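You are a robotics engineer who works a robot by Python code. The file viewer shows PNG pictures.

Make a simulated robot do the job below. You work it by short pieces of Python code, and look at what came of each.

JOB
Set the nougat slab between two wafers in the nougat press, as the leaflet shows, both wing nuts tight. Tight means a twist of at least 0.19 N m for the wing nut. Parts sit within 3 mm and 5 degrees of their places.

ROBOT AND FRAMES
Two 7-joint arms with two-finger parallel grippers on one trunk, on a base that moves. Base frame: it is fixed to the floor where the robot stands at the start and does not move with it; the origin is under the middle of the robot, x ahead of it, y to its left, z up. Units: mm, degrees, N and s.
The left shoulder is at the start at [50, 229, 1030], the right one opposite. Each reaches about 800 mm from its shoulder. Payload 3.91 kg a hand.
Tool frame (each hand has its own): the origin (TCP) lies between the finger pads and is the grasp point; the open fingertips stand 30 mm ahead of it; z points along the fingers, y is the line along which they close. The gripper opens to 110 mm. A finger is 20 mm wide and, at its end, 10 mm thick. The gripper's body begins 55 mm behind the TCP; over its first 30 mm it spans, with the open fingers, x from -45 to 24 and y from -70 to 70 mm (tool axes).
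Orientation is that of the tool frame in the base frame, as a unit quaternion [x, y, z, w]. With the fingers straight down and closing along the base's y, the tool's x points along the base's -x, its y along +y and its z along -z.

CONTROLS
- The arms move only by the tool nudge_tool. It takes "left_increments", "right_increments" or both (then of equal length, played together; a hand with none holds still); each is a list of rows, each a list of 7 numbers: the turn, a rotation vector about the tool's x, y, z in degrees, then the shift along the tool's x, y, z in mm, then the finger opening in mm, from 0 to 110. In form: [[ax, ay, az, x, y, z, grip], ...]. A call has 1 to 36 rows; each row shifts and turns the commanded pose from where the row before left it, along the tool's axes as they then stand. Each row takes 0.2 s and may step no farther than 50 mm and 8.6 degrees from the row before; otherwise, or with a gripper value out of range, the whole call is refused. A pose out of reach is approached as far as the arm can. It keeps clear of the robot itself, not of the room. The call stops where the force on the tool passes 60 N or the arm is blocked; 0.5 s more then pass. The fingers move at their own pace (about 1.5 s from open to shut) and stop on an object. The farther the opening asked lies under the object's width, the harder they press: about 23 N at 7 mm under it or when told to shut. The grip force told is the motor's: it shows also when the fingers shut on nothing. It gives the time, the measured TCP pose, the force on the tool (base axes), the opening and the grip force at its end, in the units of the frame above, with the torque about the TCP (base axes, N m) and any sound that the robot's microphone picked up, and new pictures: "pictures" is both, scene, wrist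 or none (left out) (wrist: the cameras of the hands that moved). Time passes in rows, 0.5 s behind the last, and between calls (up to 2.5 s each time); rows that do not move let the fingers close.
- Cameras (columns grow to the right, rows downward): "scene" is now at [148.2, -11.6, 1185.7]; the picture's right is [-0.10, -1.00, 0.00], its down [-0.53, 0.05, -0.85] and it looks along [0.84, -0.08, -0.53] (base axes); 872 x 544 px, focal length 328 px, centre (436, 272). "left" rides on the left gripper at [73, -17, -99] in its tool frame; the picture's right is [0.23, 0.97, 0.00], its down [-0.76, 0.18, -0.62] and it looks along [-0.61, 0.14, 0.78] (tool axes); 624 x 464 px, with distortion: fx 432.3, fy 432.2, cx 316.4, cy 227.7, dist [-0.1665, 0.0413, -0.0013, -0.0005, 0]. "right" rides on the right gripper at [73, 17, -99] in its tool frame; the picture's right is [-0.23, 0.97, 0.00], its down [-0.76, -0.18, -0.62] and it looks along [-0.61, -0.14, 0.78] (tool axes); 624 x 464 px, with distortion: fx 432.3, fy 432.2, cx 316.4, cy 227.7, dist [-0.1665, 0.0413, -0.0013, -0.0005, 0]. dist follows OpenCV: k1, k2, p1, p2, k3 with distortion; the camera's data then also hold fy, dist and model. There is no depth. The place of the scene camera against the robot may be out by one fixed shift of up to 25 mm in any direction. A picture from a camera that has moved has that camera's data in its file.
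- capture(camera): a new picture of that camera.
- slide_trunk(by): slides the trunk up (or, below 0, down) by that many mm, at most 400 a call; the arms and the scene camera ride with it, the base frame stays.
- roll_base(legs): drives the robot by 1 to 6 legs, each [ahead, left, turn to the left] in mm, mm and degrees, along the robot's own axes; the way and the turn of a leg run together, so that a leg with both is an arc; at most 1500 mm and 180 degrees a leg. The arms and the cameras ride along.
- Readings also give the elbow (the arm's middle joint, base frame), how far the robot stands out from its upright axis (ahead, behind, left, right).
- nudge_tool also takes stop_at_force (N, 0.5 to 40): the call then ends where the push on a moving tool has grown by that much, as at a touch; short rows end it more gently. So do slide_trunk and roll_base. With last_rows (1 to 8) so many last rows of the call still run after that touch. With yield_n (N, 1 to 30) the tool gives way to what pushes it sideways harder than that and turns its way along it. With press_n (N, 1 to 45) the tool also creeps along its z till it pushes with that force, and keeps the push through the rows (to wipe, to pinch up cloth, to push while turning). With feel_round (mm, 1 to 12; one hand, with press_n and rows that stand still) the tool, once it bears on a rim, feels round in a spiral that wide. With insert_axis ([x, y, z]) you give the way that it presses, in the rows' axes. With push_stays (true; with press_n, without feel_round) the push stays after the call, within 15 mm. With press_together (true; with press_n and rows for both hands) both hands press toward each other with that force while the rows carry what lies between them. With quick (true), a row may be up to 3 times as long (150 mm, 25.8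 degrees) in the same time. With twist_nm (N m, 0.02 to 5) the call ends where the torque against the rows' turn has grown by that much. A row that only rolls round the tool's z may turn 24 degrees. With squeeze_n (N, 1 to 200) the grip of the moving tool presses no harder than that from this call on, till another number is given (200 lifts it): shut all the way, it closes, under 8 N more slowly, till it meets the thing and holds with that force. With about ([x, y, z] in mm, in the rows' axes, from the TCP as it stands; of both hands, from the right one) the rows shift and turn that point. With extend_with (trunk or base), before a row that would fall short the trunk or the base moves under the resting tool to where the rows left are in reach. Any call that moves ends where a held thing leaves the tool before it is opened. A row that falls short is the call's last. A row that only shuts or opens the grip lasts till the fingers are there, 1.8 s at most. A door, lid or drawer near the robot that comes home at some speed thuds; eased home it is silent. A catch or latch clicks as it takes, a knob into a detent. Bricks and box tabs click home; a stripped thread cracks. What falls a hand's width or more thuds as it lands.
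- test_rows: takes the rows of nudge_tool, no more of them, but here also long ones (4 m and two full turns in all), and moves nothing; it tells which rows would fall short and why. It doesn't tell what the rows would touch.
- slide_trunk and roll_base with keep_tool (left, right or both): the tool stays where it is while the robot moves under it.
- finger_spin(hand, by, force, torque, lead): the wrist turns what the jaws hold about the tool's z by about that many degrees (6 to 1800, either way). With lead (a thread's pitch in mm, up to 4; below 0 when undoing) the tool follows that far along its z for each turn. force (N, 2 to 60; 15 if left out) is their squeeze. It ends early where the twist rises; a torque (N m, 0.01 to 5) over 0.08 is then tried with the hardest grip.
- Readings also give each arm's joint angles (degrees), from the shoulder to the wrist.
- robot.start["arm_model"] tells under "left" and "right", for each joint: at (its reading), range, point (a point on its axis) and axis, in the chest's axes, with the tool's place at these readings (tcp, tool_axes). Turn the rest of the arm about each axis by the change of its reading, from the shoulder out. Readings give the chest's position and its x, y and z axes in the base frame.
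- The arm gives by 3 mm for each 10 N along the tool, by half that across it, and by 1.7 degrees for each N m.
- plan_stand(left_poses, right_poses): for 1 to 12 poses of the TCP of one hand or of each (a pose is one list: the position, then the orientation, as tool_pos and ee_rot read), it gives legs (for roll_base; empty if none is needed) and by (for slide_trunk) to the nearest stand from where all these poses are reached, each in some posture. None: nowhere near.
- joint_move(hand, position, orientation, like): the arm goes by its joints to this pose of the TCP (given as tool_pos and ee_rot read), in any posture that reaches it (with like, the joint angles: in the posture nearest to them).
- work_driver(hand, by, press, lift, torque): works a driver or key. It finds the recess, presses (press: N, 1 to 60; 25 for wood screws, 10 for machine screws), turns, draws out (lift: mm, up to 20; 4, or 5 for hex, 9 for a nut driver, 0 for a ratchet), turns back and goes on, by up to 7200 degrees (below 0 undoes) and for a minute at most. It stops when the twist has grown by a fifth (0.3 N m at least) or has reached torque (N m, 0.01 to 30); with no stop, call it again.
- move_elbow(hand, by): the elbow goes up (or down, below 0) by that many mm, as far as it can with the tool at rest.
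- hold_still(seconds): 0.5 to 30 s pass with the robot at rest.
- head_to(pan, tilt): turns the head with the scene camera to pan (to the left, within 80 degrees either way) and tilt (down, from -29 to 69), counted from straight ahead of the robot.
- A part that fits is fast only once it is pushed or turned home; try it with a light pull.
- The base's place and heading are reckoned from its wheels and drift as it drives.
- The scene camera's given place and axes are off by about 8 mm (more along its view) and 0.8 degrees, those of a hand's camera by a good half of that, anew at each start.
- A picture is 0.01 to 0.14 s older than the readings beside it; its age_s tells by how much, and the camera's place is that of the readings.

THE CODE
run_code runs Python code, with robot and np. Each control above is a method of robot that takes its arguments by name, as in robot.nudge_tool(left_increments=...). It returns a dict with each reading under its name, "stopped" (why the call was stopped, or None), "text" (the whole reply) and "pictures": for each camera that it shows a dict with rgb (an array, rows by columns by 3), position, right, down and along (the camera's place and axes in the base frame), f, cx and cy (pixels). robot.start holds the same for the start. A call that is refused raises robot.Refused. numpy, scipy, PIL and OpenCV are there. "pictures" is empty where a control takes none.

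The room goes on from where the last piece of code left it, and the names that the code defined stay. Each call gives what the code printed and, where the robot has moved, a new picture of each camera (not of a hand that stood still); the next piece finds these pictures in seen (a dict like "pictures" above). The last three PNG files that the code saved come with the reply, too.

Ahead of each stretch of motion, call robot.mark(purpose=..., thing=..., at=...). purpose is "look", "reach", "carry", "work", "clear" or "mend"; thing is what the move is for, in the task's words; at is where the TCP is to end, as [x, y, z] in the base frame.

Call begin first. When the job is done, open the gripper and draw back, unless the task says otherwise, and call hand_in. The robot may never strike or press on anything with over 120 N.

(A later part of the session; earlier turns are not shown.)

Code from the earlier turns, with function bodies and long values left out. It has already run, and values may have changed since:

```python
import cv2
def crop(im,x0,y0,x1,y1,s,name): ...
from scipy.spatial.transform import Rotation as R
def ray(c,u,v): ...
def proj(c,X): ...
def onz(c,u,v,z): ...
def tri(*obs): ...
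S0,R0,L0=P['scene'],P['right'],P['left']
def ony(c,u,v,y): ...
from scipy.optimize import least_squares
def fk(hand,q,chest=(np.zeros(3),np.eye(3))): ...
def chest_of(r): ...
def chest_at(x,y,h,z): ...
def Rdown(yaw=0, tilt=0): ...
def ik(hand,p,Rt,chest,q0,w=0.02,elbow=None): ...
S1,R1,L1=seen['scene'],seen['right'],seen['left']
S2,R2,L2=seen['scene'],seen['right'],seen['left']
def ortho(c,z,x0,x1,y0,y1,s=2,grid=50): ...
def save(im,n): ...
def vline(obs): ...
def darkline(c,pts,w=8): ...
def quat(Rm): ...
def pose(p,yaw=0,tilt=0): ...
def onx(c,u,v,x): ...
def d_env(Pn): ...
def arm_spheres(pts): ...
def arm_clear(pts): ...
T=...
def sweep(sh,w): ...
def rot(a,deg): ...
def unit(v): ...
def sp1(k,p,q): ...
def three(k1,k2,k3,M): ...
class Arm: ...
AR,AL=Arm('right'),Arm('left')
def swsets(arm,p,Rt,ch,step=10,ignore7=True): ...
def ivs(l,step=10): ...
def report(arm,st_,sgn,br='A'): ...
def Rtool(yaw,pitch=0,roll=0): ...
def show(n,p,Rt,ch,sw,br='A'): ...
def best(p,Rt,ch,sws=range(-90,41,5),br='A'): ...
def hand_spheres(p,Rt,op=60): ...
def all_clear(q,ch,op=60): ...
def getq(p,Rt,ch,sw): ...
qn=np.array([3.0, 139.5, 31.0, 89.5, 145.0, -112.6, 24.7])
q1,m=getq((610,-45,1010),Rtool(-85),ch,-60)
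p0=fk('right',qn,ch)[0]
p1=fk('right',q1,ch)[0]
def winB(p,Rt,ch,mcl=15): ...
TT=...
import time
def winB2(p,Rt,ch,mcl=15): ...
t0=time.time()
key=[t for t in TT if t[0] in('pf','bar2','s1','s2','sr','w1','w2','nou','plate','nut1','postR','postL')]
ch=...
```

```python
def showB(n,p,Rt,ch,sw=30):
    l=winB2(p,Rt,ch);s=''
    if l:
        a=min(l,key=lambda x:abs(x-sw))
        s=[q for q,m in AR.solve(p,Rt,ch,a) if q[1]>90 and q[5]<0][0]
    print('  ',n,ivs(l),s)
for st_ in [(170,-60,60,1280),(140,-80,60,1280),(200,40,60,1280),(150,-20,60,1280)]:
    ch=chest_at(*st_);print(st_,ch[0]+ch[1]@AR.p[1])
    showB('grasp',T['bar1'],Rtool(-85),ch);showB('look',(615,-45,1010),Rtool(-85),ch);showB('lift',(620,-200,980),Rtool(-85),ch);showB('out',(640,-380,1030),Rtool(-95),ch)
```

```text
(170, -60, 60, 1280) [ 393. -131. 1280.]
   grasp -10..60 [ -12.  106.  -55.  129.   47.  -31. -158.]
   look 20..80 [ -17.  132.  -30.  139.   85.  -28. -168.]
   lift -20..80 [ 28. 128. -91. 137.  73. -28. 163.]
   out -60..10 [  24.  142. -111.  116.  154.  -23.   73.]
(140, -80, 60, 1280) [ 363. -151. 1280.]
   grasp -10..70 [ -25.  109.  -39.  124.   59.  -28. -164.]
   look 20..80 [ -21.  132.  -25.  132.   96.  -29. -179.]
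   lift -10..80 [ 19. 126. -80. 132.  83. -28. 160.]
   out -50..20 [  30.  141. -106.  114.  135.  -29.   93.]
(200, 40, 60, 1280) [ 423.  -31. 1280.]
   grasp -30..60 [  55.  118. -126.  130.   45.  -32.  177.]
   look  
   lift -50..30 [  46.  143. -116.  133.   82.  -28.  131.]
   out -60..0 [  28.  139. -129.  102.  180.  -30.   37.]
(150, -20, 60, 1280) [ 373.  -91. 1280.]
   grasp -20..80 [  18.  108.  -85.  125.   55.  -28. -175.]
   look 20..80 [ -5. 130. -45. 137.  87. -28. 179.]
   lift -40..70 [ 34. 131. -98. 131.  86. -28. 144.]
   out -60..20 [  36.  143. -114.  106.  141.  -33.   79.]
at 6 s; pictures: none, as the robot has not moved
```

```python
from scipy.interpolate import PchipInterpolator
from scipy.spatial.transform import Slerp
np.set_printoptions(precision=1,suppress=True,linewidth=170)
STATE={}
def upd(r,quiet=False):
    STATE.update({k:v for k,v in r.items() if k not in('pictures',)})
    if not quiet:
        p,Rm=cur();q=np.array(STATE['right_joint angles']);pts=fk('right',q,chest_of(STATE))[2]
        x=Rm[:,0];e=(Rdown(np.degrees(np.arctan2(-x[1],-x[0]))).T@Rm)
        print('t',r.get('time'),'stop:',r.get('stopped'),'| p',p,'yaw %.2f'%np.degrees(np.arctan2(-x[1],-x[0])),'tiltvec',np.round(np.degrees(R.from_matrix(e).as_rotvec()),2),'F',r.get('right_wrist_force'),'T',r.get('right_torque'),'open',r.get('right_opening'),'gf',r.get('right_finger_force'))
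        print('  q',q,'el',STATE['right_elbow'],'sw %d'%AR.swivel(pts),'cl',arm_clear(pts),'chest',STATE['chest position'])
        known=('time','left_','right_','trunk travel','robot x','stands out','chest','head pan')
        ex=[l for l in r['text'].split('\n') if not l.startswith(known)]
        if ex: print('  ',' | '.join(ex))
    return r
def cur(): return np.array(STATE['right_tool_pos'],float),R.from_quat(STATE['right_ee_rot']).as_matrix()
robot.mark(purpose='reach',thing='long bar',at=[589,55,1463])
a=R.from_euler('z',-60,degrees=True).apply([-130,-10,0])
r=upd(robot.roll_base(legs=[[0,0,60],[float(a[0]),float(a[1]),0]]))
print(r['robot x, y, heading'],r['right_ee_rot'])
```

```text
t 10.6 stop: None | p [ 592.9   40.9 1462.9] yaw 57.90 tiltvec [-0.1  0.1  0. ] F [-0.5, -0.2, 0.2] T [0.03, 0.01, -0.01] open 109.8 gf 0.0
  q [   2.9  139.5   31.    89.3  145.  -112.7   24.6] el [544.8, -225.8, 1522.2] sw 64 cl [264.6 512.1 355.6 385.7] chest [159.3, -47.6, 1279.4]
[160.3, -47.6, 58.0] [-0.484, 0.875, 0.0, -0.001]
at 11 s; pictures: scene, right, left
```

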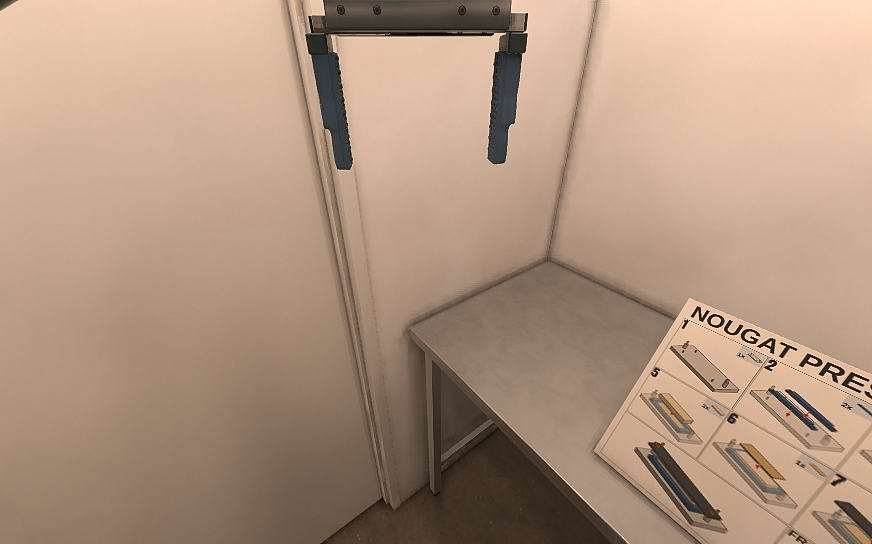

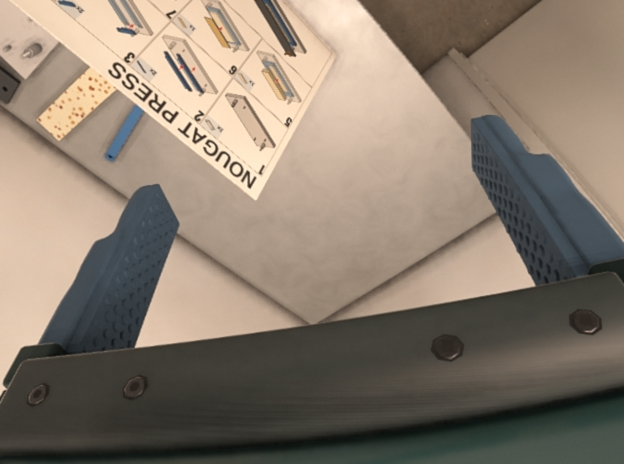

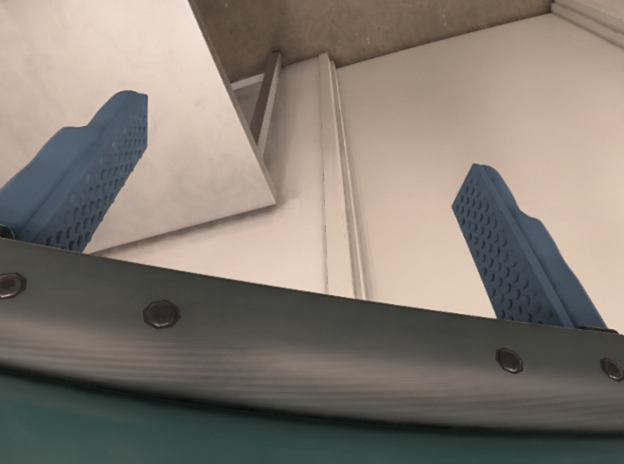

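```python
S3,R3,L3=seen['scene'],seen['right'],seen['left']
print('nougat corner',onz(R3,37,120,882),onz(L2,219,185+20,882))
print('bar2 hole',onz(R3,109,155,867),onz(L2,300.8,205.8,867))
print('leaflet TL',onz(R3,257,200,1129),onz(L2,511,167,1129))
print('table FL',onz(L3,277,205,860),onz(S3,409,328,860),'BL',onz(R3,312,324,860),onz(S3,549,261,860))
def path(wps,step=40,astep=7.5,ease=True,start=None):
    p0,R0=start if start else cur()
    Ps=np.array([p0]+[np.array(w[0],float) for w in wps]);Rs=[R0]+[w[1] for w in wps]
    rv=[np.zeros(3)]
    # rotation as yaw (unwrapped) and residual tilt
    def dec(Rm):
        z=Rm[:,2];ax=np.cross([0,0,-1.],z);s=np.linalg.norm(ax);tv=ax/s*np.arctan2(s,-z[2]) if s>1e-9 else np.zeros(3)
        x=(R.from_rotvec(-tv).as_matrix()@Rm)[:,0];return np.degrees(np.r_[np.arctan2(-x[1],-x[0]),tv[:2]])
    A=np.array([dec(m) for m in Rs]);A[:,0]=np.degrees(np.unwrap(np.radians(A[:,0])))
    seg=np.maximum(np.maximum(np.linalg.norm(np.diff(Ps,axis=0),axis=1)/step,np.linalg.norm(np.diff(A,axis=0),axis=1)/astep),1e-3)
    u=np.r_[0,np.cumsum(seg)];f=PchipInterpolator(u,np.c_[Ps,A])
    uu=np.linspace(0,u[-1],600);X=f(uu);d=np.diff(X,axis=0)
    s=np.r_[0,np.cumsum(np.maximum(np.linalg.norm(d[:,:3],axis=1)/step,np.linalg.norm(d[:,3:],axis=1)/astep)+1e-9)]
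    n=max(1,int(np.ceil(s[-1]+(2 if ease and s[-1]>1.5 else 0))));w=np.ones(n)
    if ease and n>=4: w[0]=0.45;w[-1]=0.3;w[-2]=0.7;w[1]=min(w[1],0.85)
    X=f(np.interp(np.cumsum(w)/w.sum()*s[-1],s,uu))
    return [(x[:3],R.from_rotvec(np.radians([x[4],x[5],0])).as_matrix()@Rdown(x[3])) for x in X]
def rows_of(ps,grip,start=None):
    p,Rm=start if start else cur();rows=[]
    g=np.broadcast_to(np.array(grip,float),(len(ps),))
    for (p2,R2_),gg in zip(ps,g):
        rows.append([float(a) for a in np.r_[np.degrees(R.from_matrix(Rm.T@R2_).as_rotvec()),Rm.T@(p2-p),gg]]);p,Rm=p2,R2_
    return rows
def check(ps,op=60):
    ch=chest_of(STATE);sh=ch[0]+ch[1]@AR.p[1];m=np.full(4,1e9);ds=[]
    for p,Rm in ps:
        H=hand_spheres(p,Rm,op);m=np.minimum(m,(d_env(H[:,:3])-H[:,3:4]).min(0));ds.append(np.linalg.norm(p+Rm@AR.wt-sh))
    print('rows',len(ps),'hand clear wall/back/leaflet/table',m,'wrist dist %d..%d'%(min(ds),max(ds)))
def go(wps,grip,dry=False,step=40,astep=7.5,ease=True,**kw):
    ps=path(wps,step,astep,ease);rows=rows_of(ps,grip)
    check(ps,float(np.max(grip)))
    t=robot.test_rows(right_increments=rows)['text']
    if dry or t!='every row is in reach':
        print('TEST:',t);return None
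    return upd(robot.nudge_tool(right_increments=rows,**kw))
go([((640,-90,1270),Rtool(75)),((622,-215,1010),Rtool(95))],45,dry=True)
```

```text
nougat corner [1101.9 -162.8  882. ] [1093.9 -151.8  882. ]
bar2 hole [1083.2  -24.4  867. ] [1073.7  -10.6  867. ]
leaflet TL [ 804.8  147.1 1129. ] [ 793.1  151.3 1129. ]
table FL [593.1 619.9 860. ] [585.3 622.5 860. ] BL [1167.8  592.7  860. ] [1163.2  611.8  860. ]
rows 16 hand clear wall/back/leaflet/table [245.1 440.1  51.3 118. ] wrist dist 259..450
TEST: every row is in reach
at 11 s; pictures: scene
```

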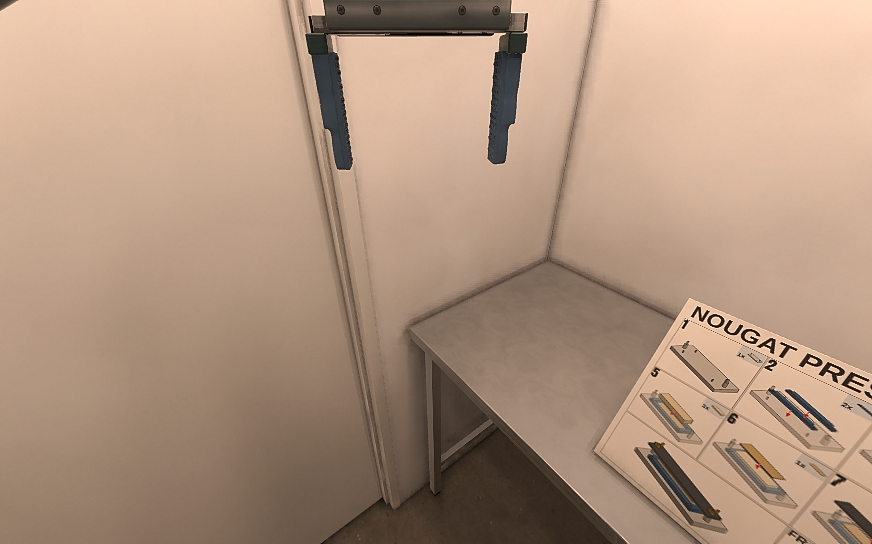

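```python
robot.mark(purpose='reach',thing='long bar',at=[625,-220,1010])
r=go([((640,-90,1270),Rtool(75)),((625,-220,1010),Rtool(95))],45)
```

```text
rows 16 hand clear wall/back/leaflet/table [240.2 440.1  48.6 118. ] wrist dist 261..450
t 14.2 stop: None | p [ 623.3 -221.3 1009.4] yaw 95.19 tiltvec [ 0.  -0.5  0. ] F [-0.2, 0.2, 0.0] T [-0.02, -0.01, 0.01] open 44.5 gf 0.1
  q [  64.5  137.6 -101.9  134.2   83.4  -55.7  -40.7] el [465.5, -413.4, 1370.8] sw 59 cl [ 76.2 475.6 133.9 291.4] chest [159.4, -47.5, 1279.9]
   right joints allow a turn about the tool's z of: [220.0, -130.0]
at 14 s; pictures: scene, right
```

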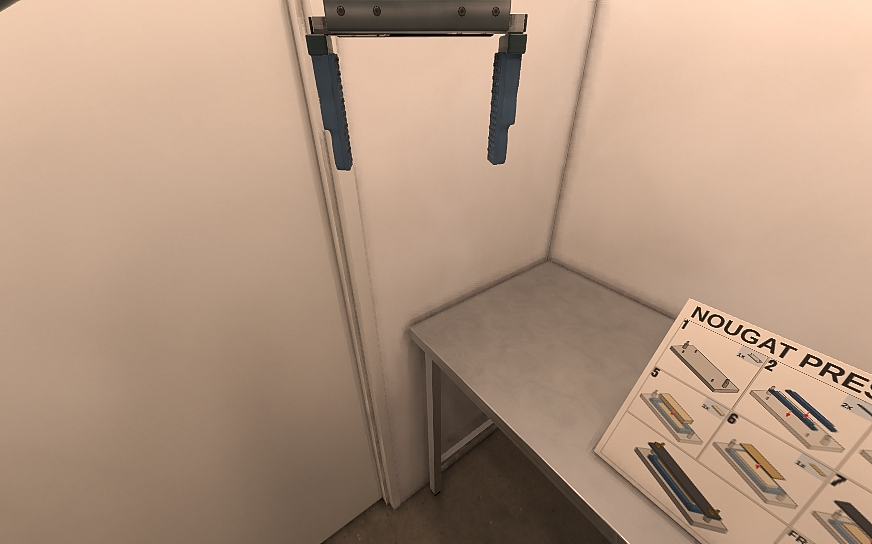

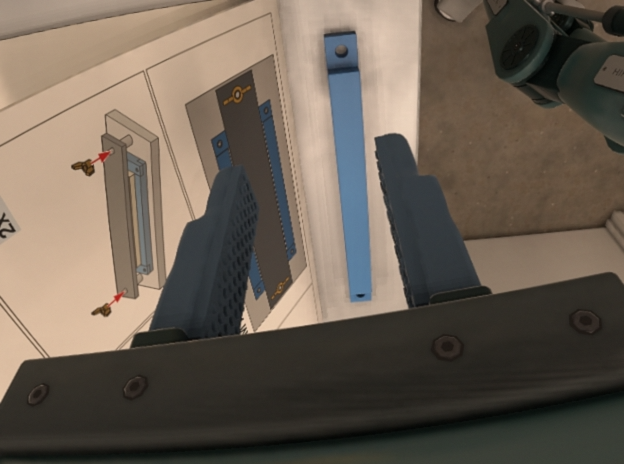

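```python
LOG={}
def keep(name,c=None):
    c=c or seen['right'];p,Rm=cur();d=dict(c);d['tp']=p;d['tR']=Rm;d['op']=STATE['right_opening'];LOG[name]=d
    return d
A1=keep('A1')
def mount(c):
    Rm=c['tR'];return Rm.T@(c['position']-c['tp']),Rm.T@np.stack([c['right'],c['down'],c['along']],1)
print(mount(A1)[0],np.round(mount(A1)[1]*1000))
def zoom(c,u0,v0,u1,v1,s,lines=(),pts=(),gain=1.0,ticks=True):
    im=c['rgb'];u0=max(u0,0);v0=max(v0,0)
    z=cv2.resize(np.ascontiguousarray(im[v0:v1,u0:u1]),None,fx=s,fy=s,interpolation=cv2.INTER_CUBIC)
    z=np.clip(z*float(gain),0,255).astype(np.uint8)
    f=lambda uv:((np.array(uv)-[u0,v0]+0.5)*s-0.5)
    for L in lines:
        cv2.polylines(z,[np.round(f(proj(c,L))*16).astype(np.int32)],False,(255,0,0),1,cv2.LINE_AA,4)
    for X in pts:
        cv2.drawMarker(z,tuple(int(round(a)) for a in f(proj(c,X)[0])),(0,255,0),cv2.MARKER_CROSS,9,1)
    if ticks:
        st=10 if s>=5 else 20
        for u in range(-(-u0//st)*st,u1,st):
            x=int(f((u,0))[0]);cv2.line(z,(x,0),(x,6),(0,255,0),1);cv2.putText(z,str(u),(x-12,18),0,0.4,(0,255,0),1)
        for v in range(-(-v0//st)*st,v1,st):
            y=int(f((0,v))[1]);cv2.line(z,(0,y),(6,y),(0,255,0),1);cv2.putText(z,str(v),(8,y+4),0,0.4,(0,255,0),1)
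    return z
def hcat(*ims):
    h=max(i.shape[0] for i in ims);return np.hstack([np.pad(i,((0,h-i.shape[0]),(0,4),(0,0))) for i in ims])
save(hcat(zoom(A1,312,22,372,92,10),zoom(A1,332,250,392,320,10)),'a.png')
```

```text
[ 73.8  15.  -98.1] [[-228. -763. -605.]
 [ 974. -179. -141.]
 [  -1. -621.  784.]]
at 14 s; pictures: a.png
```

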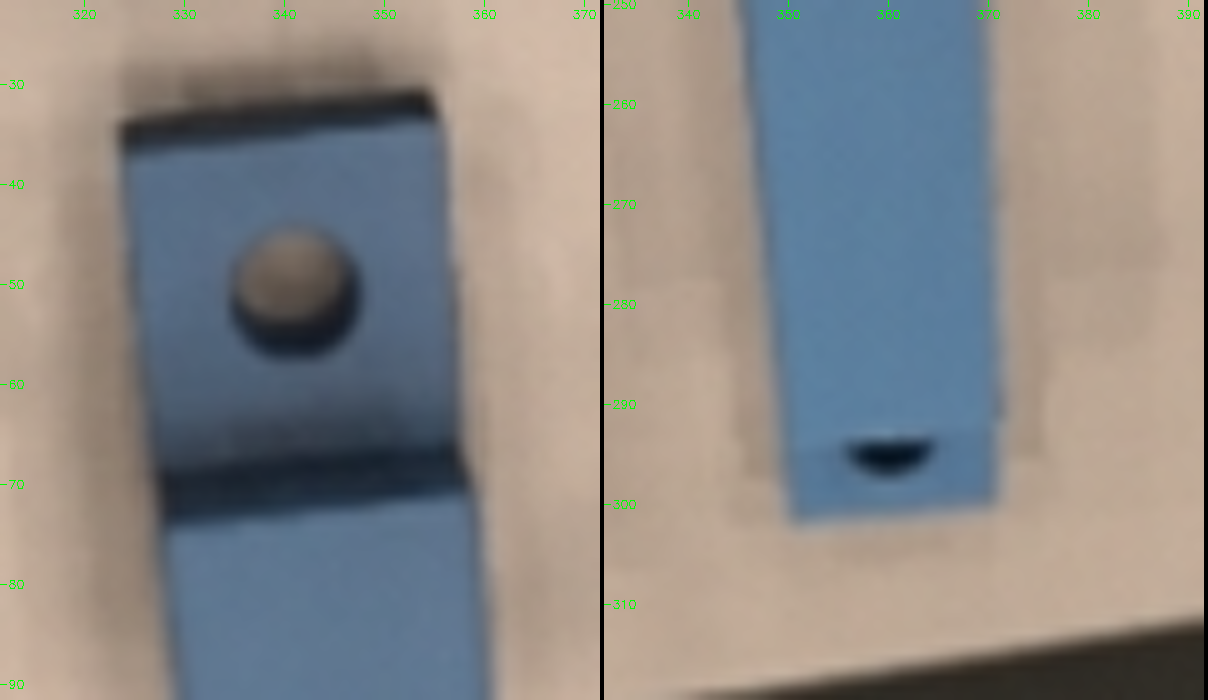

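```python
c=robot.capture(camera='right');print(c.keys());print(c['text'])
cc=c['pictures']['right'];print(cc['position'],A1['position'],cc['along'],A1['along'])
for c_,p_,q_ in [(R0,[305.8,-320.4,1213.5],[0,1,0,0]),(R1,[594.5,-359.4,1213.2],[0,1,0,0]),(R2,[595.1,-360.4,1463.3],[0,1,0,0]),(R3,[592.9,40.9,1462.9],[-0.484, 0.875, 0.0, -0.001])]:
    d=dict(c_);d['tp']=np.array(p_);d['tR']=R.from_quat(q_).as_matrix();print(mount(d)[0],np.round(mount(d)[1].ravel()*1000,1))
```

```text
dict_keys(['stopped', 'text', 'taken', 'pictures'])
taken
[ 615.1 -297.  1106.9] [ 615.1 -297.  1106.9] [ 0.1  0.6 -0.8] [ 0.1  0.6 -0.8]
[ 72.3  16.7 -98. ] [-227.6 -761.3 -607.2  973.7 -177.9 -142.     0.1 -623.6  781.8]
[ 72.1  16.  -98.6] [-226.  -761.8 -607.2  974.2 -177.  -140.4   -0.6 -623.3  782. ]
[ 72.2  18.  -97.8] [-227.7 -762.  -606.2  973.7 -178.7 -141.2   -0.7 -622.4  782.6]
[ 74.2  16.3 -98.5] [-228.4 -760.6 -607.8  973.6 -178.  -142.9    0.5 -624.4  781.1]
at 14 s; pictures: none, as the robot has not moved
```

```python
def ang(v): return np.degrees(np.arctan2(v[1],v[0]))
for zt in (857,860,863):
    h1=onz(A1,341.2,50.8,zt+7);c1=onz(A1,323.8,36.9,zt+7);c2=onz(A1,355.7,33.8,zt+7);c3=onz(A1,350.2,301.9,zt+7);c4=onz(A1,370.8,300,zt+7)
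    d=(c3+c4-c1-c2)/2
    print(zt,h1,(c1+c2)/2,(c3+c4)/2,'w',np.linalg.norm(c1-c2).round(2),np.linalg.norm(c3-c4).round(2),'L',np.linalg.norm(d).round(1),'ang',ang(d).round(2),'hole d',np.linalg.norm(onz(A1,334.6,51.4,zt+7)-onz(A1,347.8,50.2,zt+7)).round(2))
print('end face',onz(A1,323.4,33.6,860),onz(A1,323.8,36.9,867),'step',onz(A1,327.3,69.3,867),onz(A1,328,74.2,874))
# bar length from the earlier right-camera pictures
print(onz(R1,316.5,257,888),onz(R1,463.5,248.5,888),onz(R1,320.5,295.5,888),onz(R1,455.5,287.5,888))
print('leaflet bottom edge',onz(A1,272,13,862),onz(A1,318,320,862),'table edge',onz(A1,421,30,860),onz(A1,418,150,860))
```

```text
857 [ 610.7 -225.7  864. ] [ 610.5 -234.3  864. ] [616. -19. 864.] w 17.44 17.43 L 215.4 ang 88.53 hole d 7.34
860 [ 610.7 -226.6  867. ] [ 610.6 -235.1  867. ] [616.  -22.5 867. ] w 17.22 17.22 L 212.7 ang 88.53 hole d 7.25
863 [ 610.8 -227.5  870. ] [ 610.6 -235.9  870. ] [616.  -25.9 870. ] w 17.01 17.0 L 210.0 ang 88.53 hole d 7.16
end face [ 619.3 -235.5  860. ] [ 619.2 -235.4  867. ] step [ 619.6 -217.2  867. ] [ 619.4 -216.8  874. ]
[ 899.9 -430.6  888. ] [ 930.5 -236.6  888. ] [ 974.5 -442.   888. ] [1004.7 -248.7  888. ]
leaflet bottom edge [ 645.  -250.9  862. ] [655.3   3.2 862. ] table edge [ 565.2 -230.9  860. ] [ 567.9 -154.6  860. ]
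at 14 s; pictures: none, as the robot has not moved
```

```python
g=np.array([610.7,-226.4,0])+43*np.array([np.cos(np.radians(88.5)),np.sin(np.radians(88.5)),0])
robot.mark(purpose='reach',thing='long bar',at=[g[0],g[1],895])
r=go([(g+[0,-3,935],Rtool(88.5)),(g+[0,0,895],Rtool(88.5))],36,step=25)
```

```text
rows 7 hand clear wall/back/leaflet/table [244.5 461.4  11.9   3. ] wrist dist 271..308
t 16.1 stop: None | p [ 613.2 -184.3  896.3] yaw 88.38 tiltvec [ 0.2  0.2 -0. ] F [-1.2, -0.4, 4.4] T [0.0, -0.1, -0.03] open 35.3 gf 0.0
  q [  71.   115.1 -126.3  126.7   57.8  -44.    -7.7] el [562.7, -377.6, 1310.2] sw 49 cl [115.1 489.   93.7 178.4] chest [159.0, -46.6, 1283.3]
   right joints allow a turn about the tool's z of: [200.0, -320.0]
at 16 s; pictures: scene, right
```

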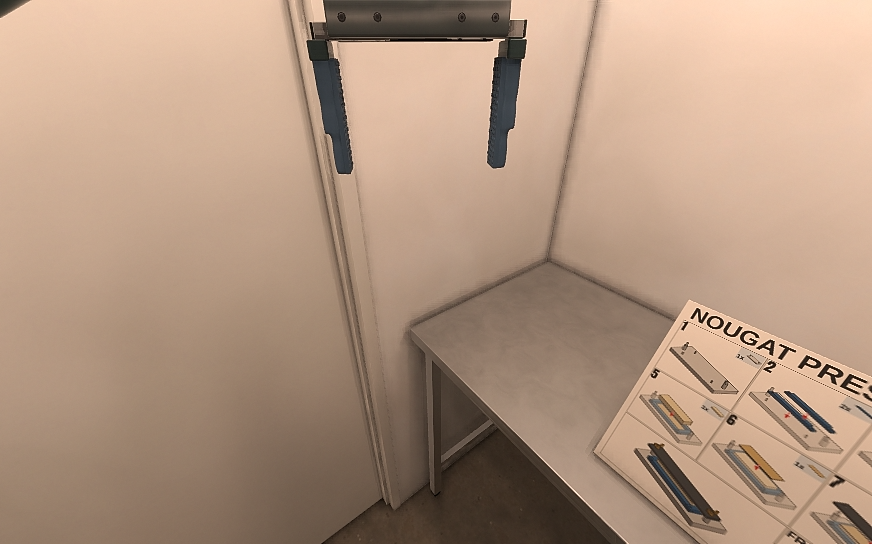

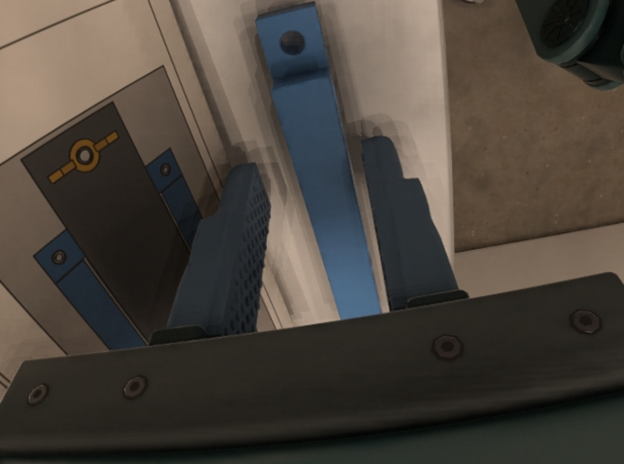

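```python
A2=keep('A2')
print(mount(A2)[0])
save(hcat(zoom(A2,240,0,345,105,7,gain=1.6),zoom(A2,170,100,450,330,3,gain=1.6)),'a.png')
print(tri((A1,341.2,50.8),(A2,292.3,42.5)),tri((A1,323.8,36.9),(A2,255.5,20)),tri((A1,355.7,33.8),(A2,316,6)))
```

```text
[ 71.8  16.9 -98.1]
(array([ 610.7, -223.1,  856.5]), [0.4, 0.4]) (array([ 619.4, -232.7,  857.3]), [0.2, 0.2]) (array([ 601.1, -230.6,  851.1]), [0.1, 0.1])
at 16 s; pictures: a.png
```

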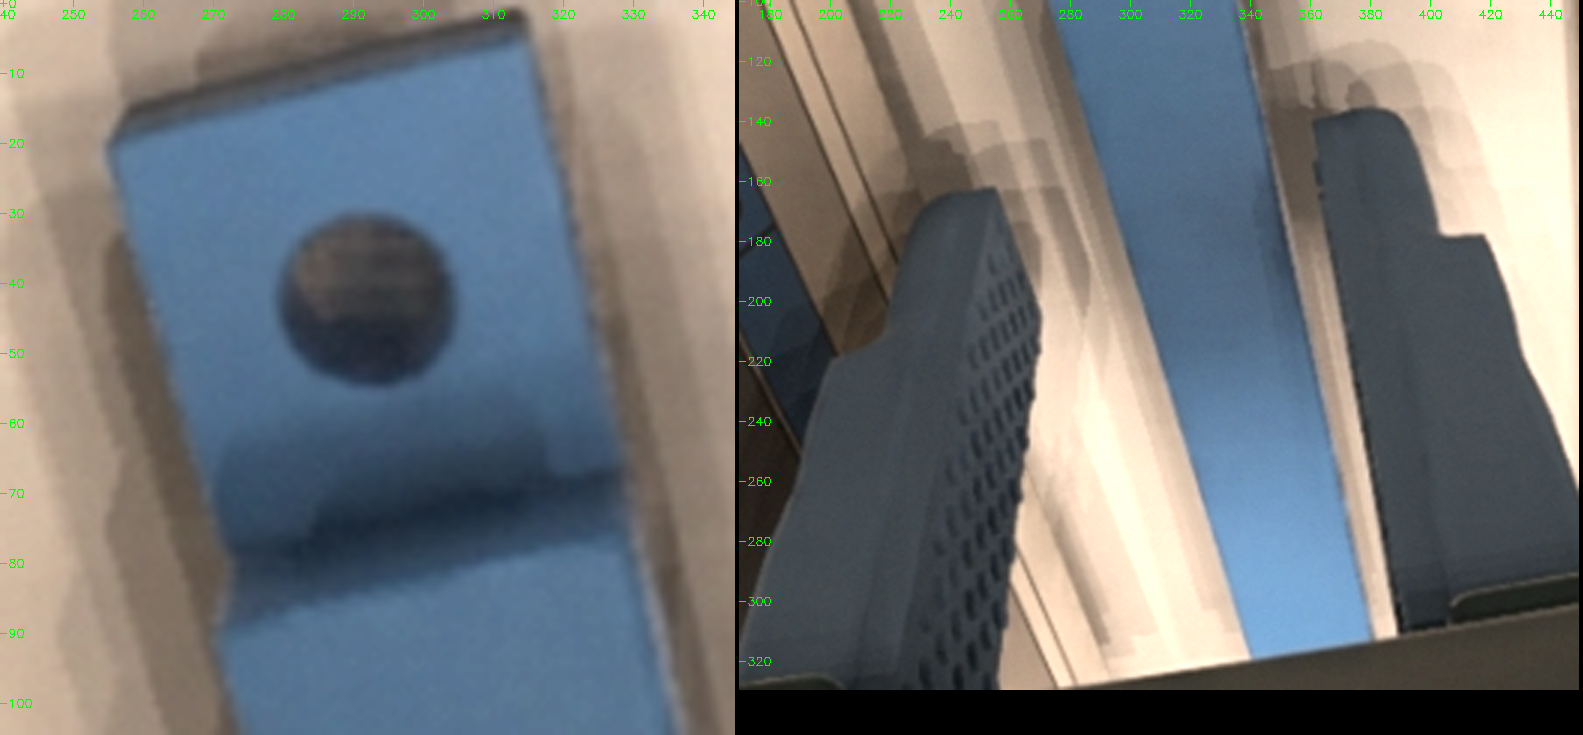

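```python
for z in (860,864,867,870,873,876):
    print(z,np.linalg.norm(onz(A1,323.8,36.9,z)-onz(A1,355.7,33.8,z)).round(2),np.linalg.norm(onz(A2,255.2,20.3,z)-onz(A2,315.2,6.6,z)).round(2),onz(A1,341.2,50.8,z),onz(A2,292.1,42.5,z))
R3k=dict(R3)
save(np.vstack([hcat(zoom(R3,125,170,195,240,7),zoom(A1,205,150,275,220,7),zoom(A2,215,150,285,220,7,gain=1.6)),hcat(zoom(R3,455,100,525,170,7),zoom(A1,360,120,430,190,7),zoom(A2,345,120,415,190,7,gain=1.6))]),'a.png')
```

```text
860 17.73 18.21 [ 610.6 -224.5  860. ] [ 610.5 -223.6  860. ]
864 17.44 17.67 [ 610.7 -225.7  864. ] [ 610.  -224.5  864. ]
867 17.22 17.26 [ 610.7 -226.6  867. ] [ 609.6 -225.2  867. ]
870 17.01 16.86 [ 610.8 -227.5  870. ] [ 609.2 -225.9  870. ]
873 16.79 16.45 [ 610.8 -228.4  873. ] [ 608.9 -226.6  873. ]
876 16.58 16.04 [ 610.9 -229.2  876. ] [ 608.5 -227.3  876. ]
at 16 s; pictures: a.png
```

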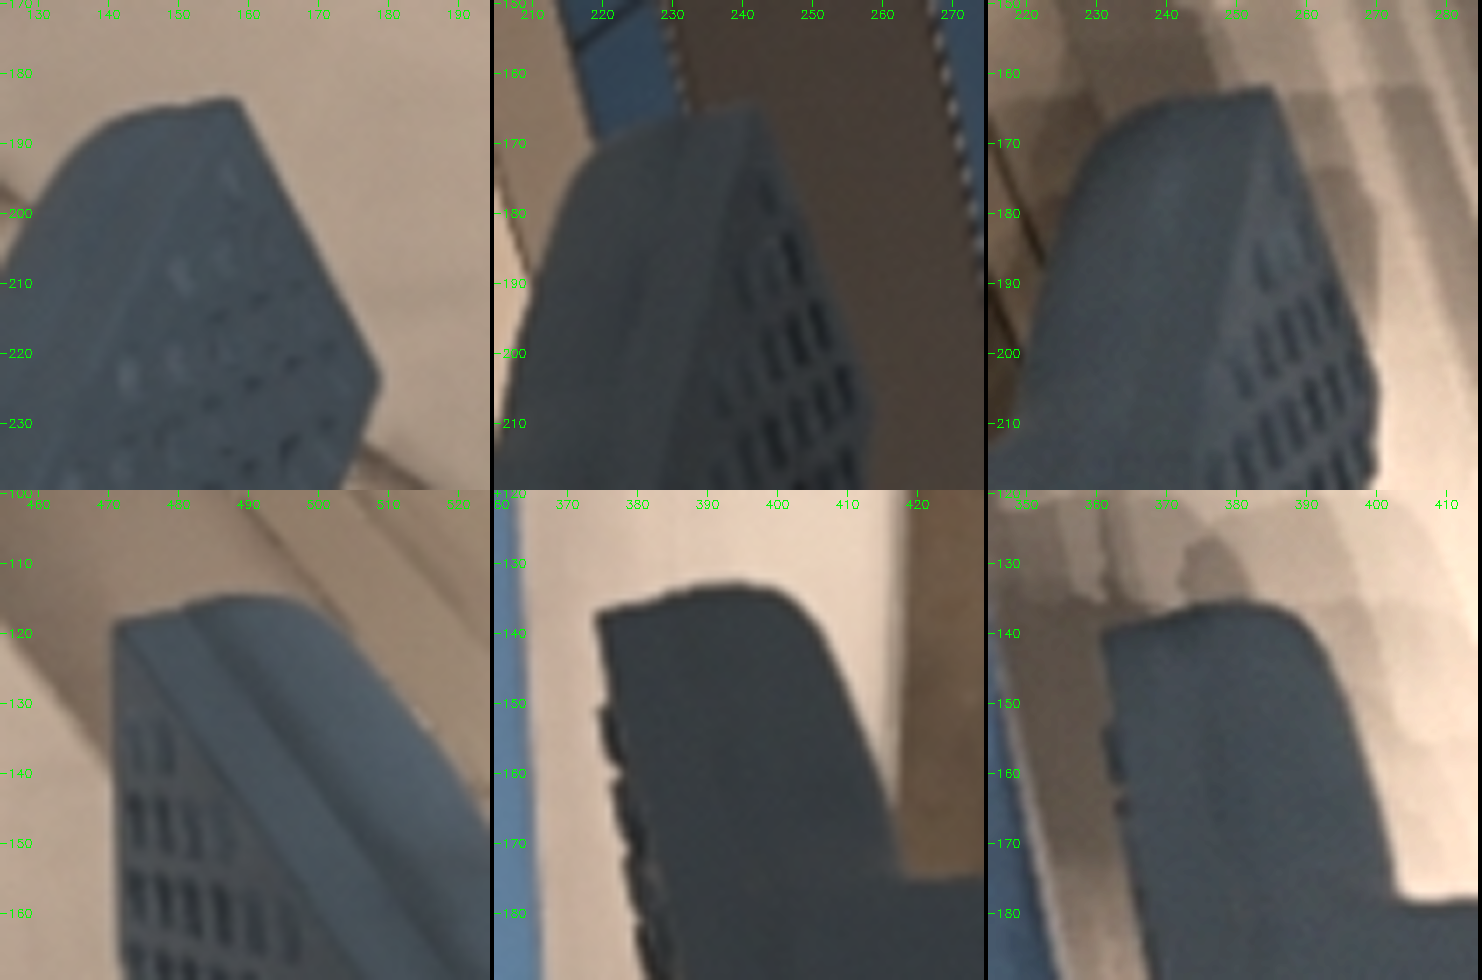

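```python
Mt0=np.array([72.8,16.8,-98.4]);MR0=R.from_matrix(np.array([[-0.2276,-0.7614,-0.6071],[0.9737,-0.1779,-0.1418],[0,-0.6233,0.782]])).as_matrix()
INTR={k:R3[k] for k in('f','fy','cx','cy','dist')}
def camT(t,Rm): return dict(INTR,position=t,right=Rm[:,0],down=Rm[:,1],along=Rm[:,2])
FO=[(-1,109.8,1,158.3,183.5),(-1,44.5,1,241.6,164.8),(-1,35.3,1,254.9,161.9),(1,109.8,1,470.5,118.5),(1,44.5,1,373.8,137.0),(1,35.3,1,360.6,139.8),(-1,109.8,-1,179.2,223.5),(-1,44.5,-1,259,204)]
def fres(x):
    c=camT(Mt0+x[:3],R.from_rotvec(np.radians(x[3:6])).as_matrix()@MR0);e=[]
    for s,op,sx,u,v in FO: e+=list((proj(c,[sx*x[6],s*(op/2+x[7]),30])[0]-[u,v])/(0.5 if sx>0 else 1.5))
    return np.r_[e,x[:3]/3,x[3:6]/0.4,(x[6]-8)/2,x[7]/1]
s=least_squares(fres,np.r_[np.zeros(6),8,0]);print(np.round(s.x,2),np.round(s.fun,1),np.round(np.sqrt(np.diag(np.linalg.inv(s.jac.T@s.jac))),2))
```

```text
[ 4.1  2.2 -2.3 -0.1  0.1  0.   9.1  0.9] [-0.1  0.1  1.  -0.2 -0.5  0.1  0.3 -0.3  0.2  0.2 -0.5  0.  -0.5 -1.1 -0.7  1.3  1.4  0.7 -0.8 -0.3  0.2  0.   0.5  0.9] [1.  0.8 0.7 0.3 0.4 0.2 0.2 0.1]
at 16 s; pictures: none, as the robot has not moved
```

```python
r=upd(robot.hold_still(seconds=0.5))
CAL=np.r_[s.x[:3],s.x[3:6]]
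def cal(c,x=None):
    x=CAL if x is None else x
    Rc=np.stack([c['right'],c['down'],c['along']],1);Rc=R.from_matrix(Rc).as_matrix()
    Rt=Rc@MR0.T
    p=np.array(c['position'])
    Rn=Rt@R.from_rotvec(np.radians(x[3:6])).as_matrix()@MR0
    d=dict(c);d.update(position=p+Rt@x[:3],right=Rn[:,0],down=Rn[:,1],along=Rn[:,2],tpc=p-Rt@Mt0,tRc=Rt);return d
a1,a2=cal(A1),cal(A2)
print(a2['tpc'],onz(a2,292.1,42.5,869.8),onz(a1,341.2,50.8,869.8))
save(hcat(ortho(a1,863,580,700,-270,-110,s=5,grid=20),ortho(a2,863,580,700,-270,-110,s=5,grid=20)),'a.png')
```

```text
t 16.6 stop: None | p [ 613.5 -184.2  896.2] yaw 88.38 tiltvec [ 0.3  0.2 -0. ] F [-2.0, -1.7, 4.8] T [0.0, -0.08, 0.01] open 35.3 gf 0.1
  q [  71.   115.1 -126.3  126.7   57.8  -44.    -7.7] el [562.7, -377.6, 1310.2] sw 49 cl [115.  489.1  93.7 178.4] chest [158.9, -46.6, 1283.2]
[ 613.  -183.4  895.9] [ 606.9 -229.6  869.8] [ 608.4 -231.5  869.8]
at 17 s; pictures: scene, a.png
```

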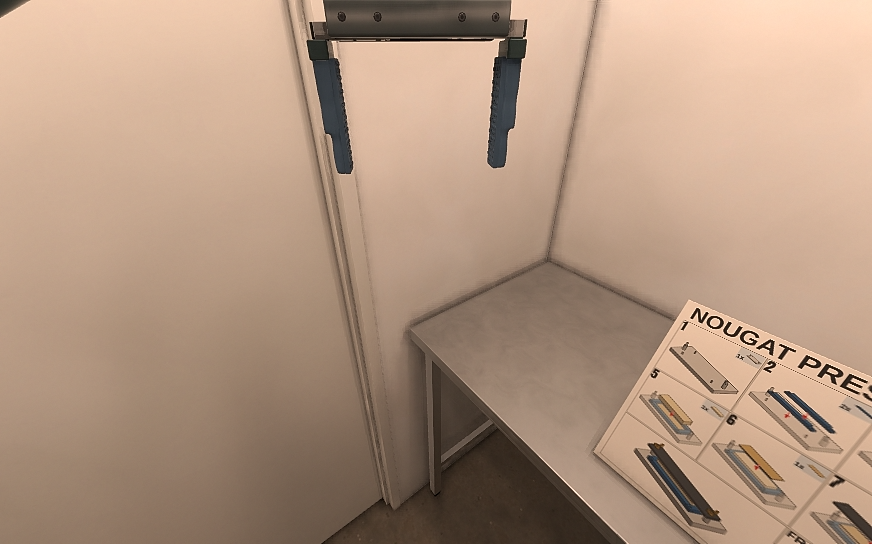

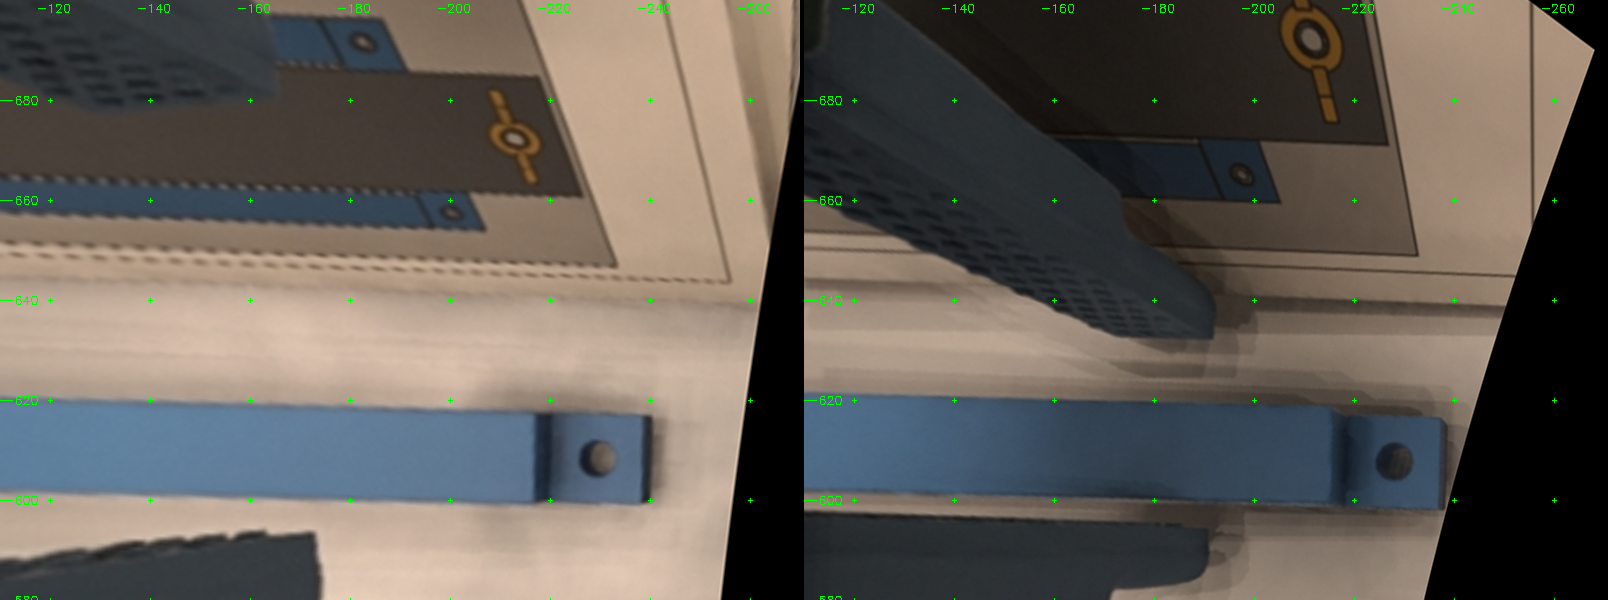

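```python
robot.mark(purpose='reach',thing='long bar',at=[608.5,-185.5,895.5])
p,Rm=cur()
ps=[(np.array([610,-185,896.5]),Rtool(88.4)),(np.array([608.5,-185.5,895.5]),Rtool(88.4)),(np.array([608.5,-185.5,895.5]),Rtool(88.4))]
r=upd(robot.nudge_tool(right_increments=rows_of(ps,[30,26,0])))
```

```text
t 17.7 stop: None | p [ 609.  -185.4  894.4] yaw 88.38 tiltvec [-0.3  0.3  0. ] F [-0.4, 0.3, -0.3] T [0.03, 0.0, 0.02] open 17.4 gf 23.1
  q [  70.7  115.1 -126.5  126.8   58.1  -43.9   -7.8] el [562.4, -377.1, 1310.9] sw 49 cl [115.1 490.2  94.3 177.4] chest [159.4, -46.6, 1283.2]
   right joints allow a turn about the tool's z of: [200.0, -320.0]
at 18 s; pictures: scene, right
```

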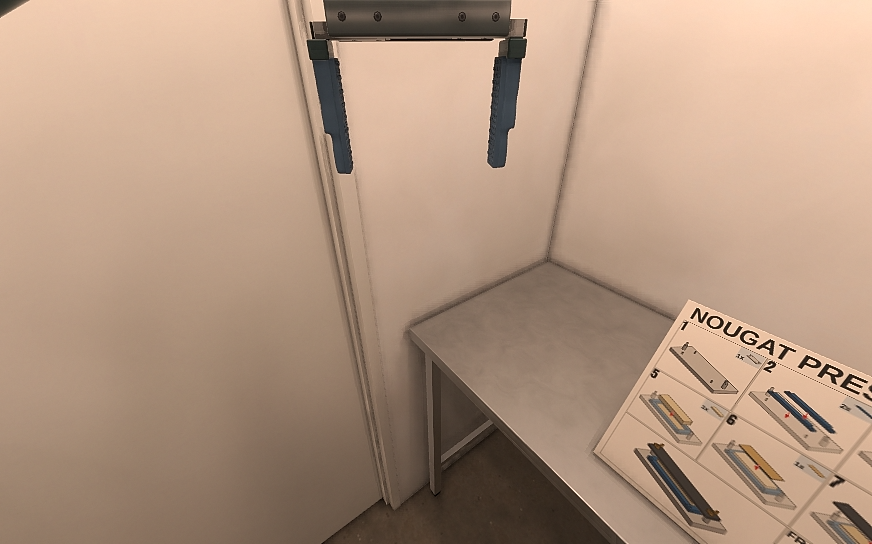

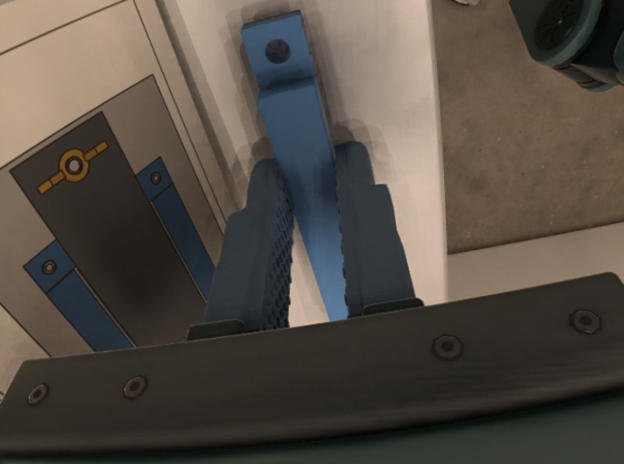

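```python
A3=keep('A3')
robot.mark(purpose='carry',thing='long bar',at=[645,-310,1215])
r=go([((607,-190,945),Rtool(88.4)),((625,-255,1090),Rtool(85)),((645,-310,1215),Rtool(81))],0)
A4=keep('A4',robot.capture(camera='right')['pictures']['right'])
print(r['robot x, y, heading'])
```

```text
rows 11 hand clear wall/back/leaflet/table [155.  432.7  37.   19.3] wrist dist 261..344
TEST: right hand would fall short: row 6, 7, 8, 9, 10, 11 (row 6: joint 2 at its end (1 is at the shoulder); short by 16.0 mm and 0.0 degrees; another posture of the arm reaches the last pose; with extend_with the robot looks for a place from which the rows are in reach)
Traceback (most recent call last):
  File "code35", line 6, in <module>
    print(r['robot x, y, heading'])
          ~^^^^^^^^^^^^^^^^^^^^^^^
TypeError: 'NoneType' object is not subscriptable
at 18 s; pictures: scene
```

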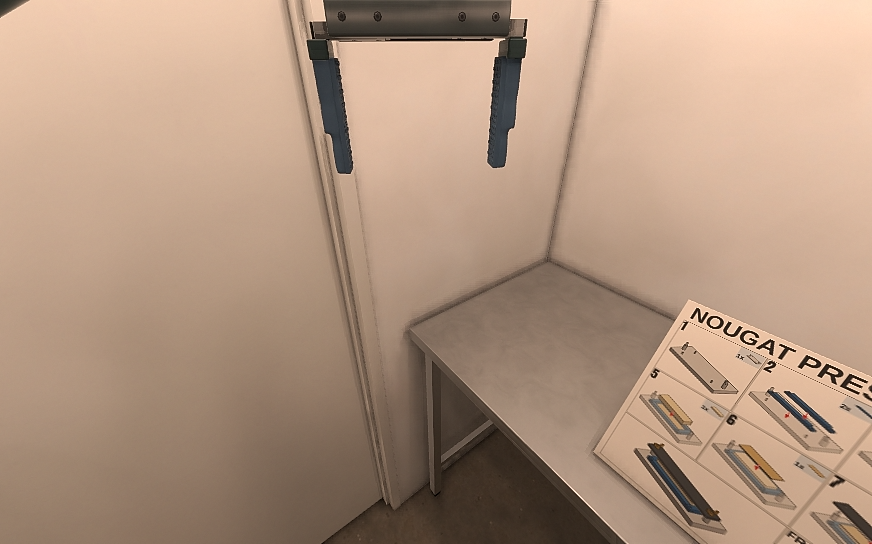

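```python
robot.mark(purpose='carry',thing='long bar',at=[700,-200,1200])
r=go([((609,-187,940),Rtool(88.4)),((648,-190,1060),Rtool(86)),((700,-200,1200),Rtool(83))],0)
```

```text
rows 11 hand clear wall/back/leaflet/table [265.6 380.7  35.4  18. ] wrist dist 268..345
t 19.4 stop: stopped in row 7 (right hand): the held thing left the tool; the commanded pose is now the measured one | p [ 637.1 -188.4 1037.6] yaw 87.00 tiltvec [ 0.1 -0.1  0. ] F [0.4, -0.4, -0.5] T [0.0, -0.02, -0.01] open 0.0 gf 17.1
  q [ 66.3 134.4 -92.4 135.4  87.8 -64.6 -28. ] el [479.6, -408.3, 1359.6] sw 66 cl [ 79.8 462.6 136.  321.2] chest [160.5, -46.9, 1278.1]
   right joints allow a turn about the tool's z of: [200.0, -140.0] | stopped in row 7 (right hand): the held thing left the tool; the commanded pose is now the measured one
at 19 s; pictures: scene, right
```

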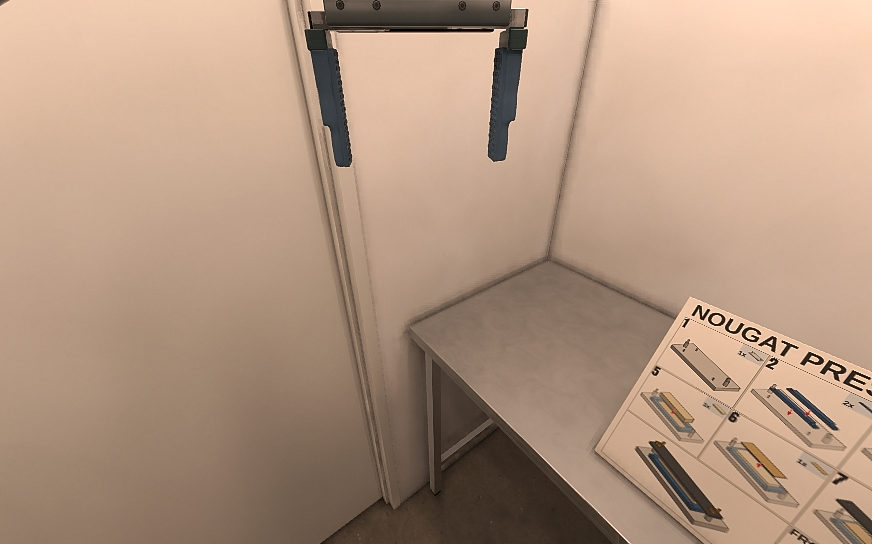

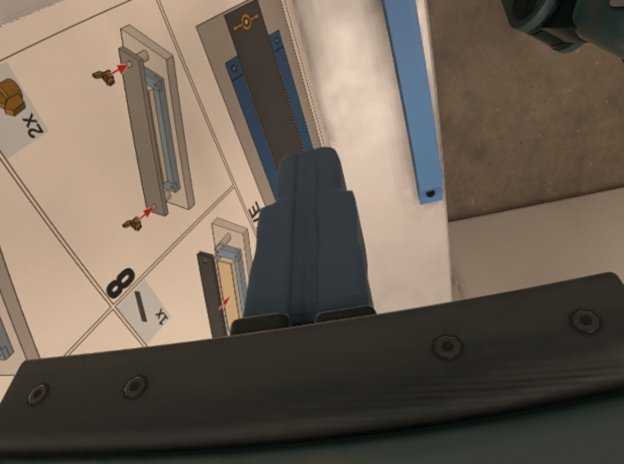

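```python
A5=keep('A5');a5=cal(A5)
print(a5['tpc'])
save(hcat(zoom(A5,370,0,470,220,5),ortho(a5,870,530,680,-280,20,s=3,grid=20)),'a.png')
save(zoom(A5,405,160,460,215,14),'b.png')
```

```text
[ 637.5 -188.9 1039. ]
at 19 s; pictures: a.png, b.png
```

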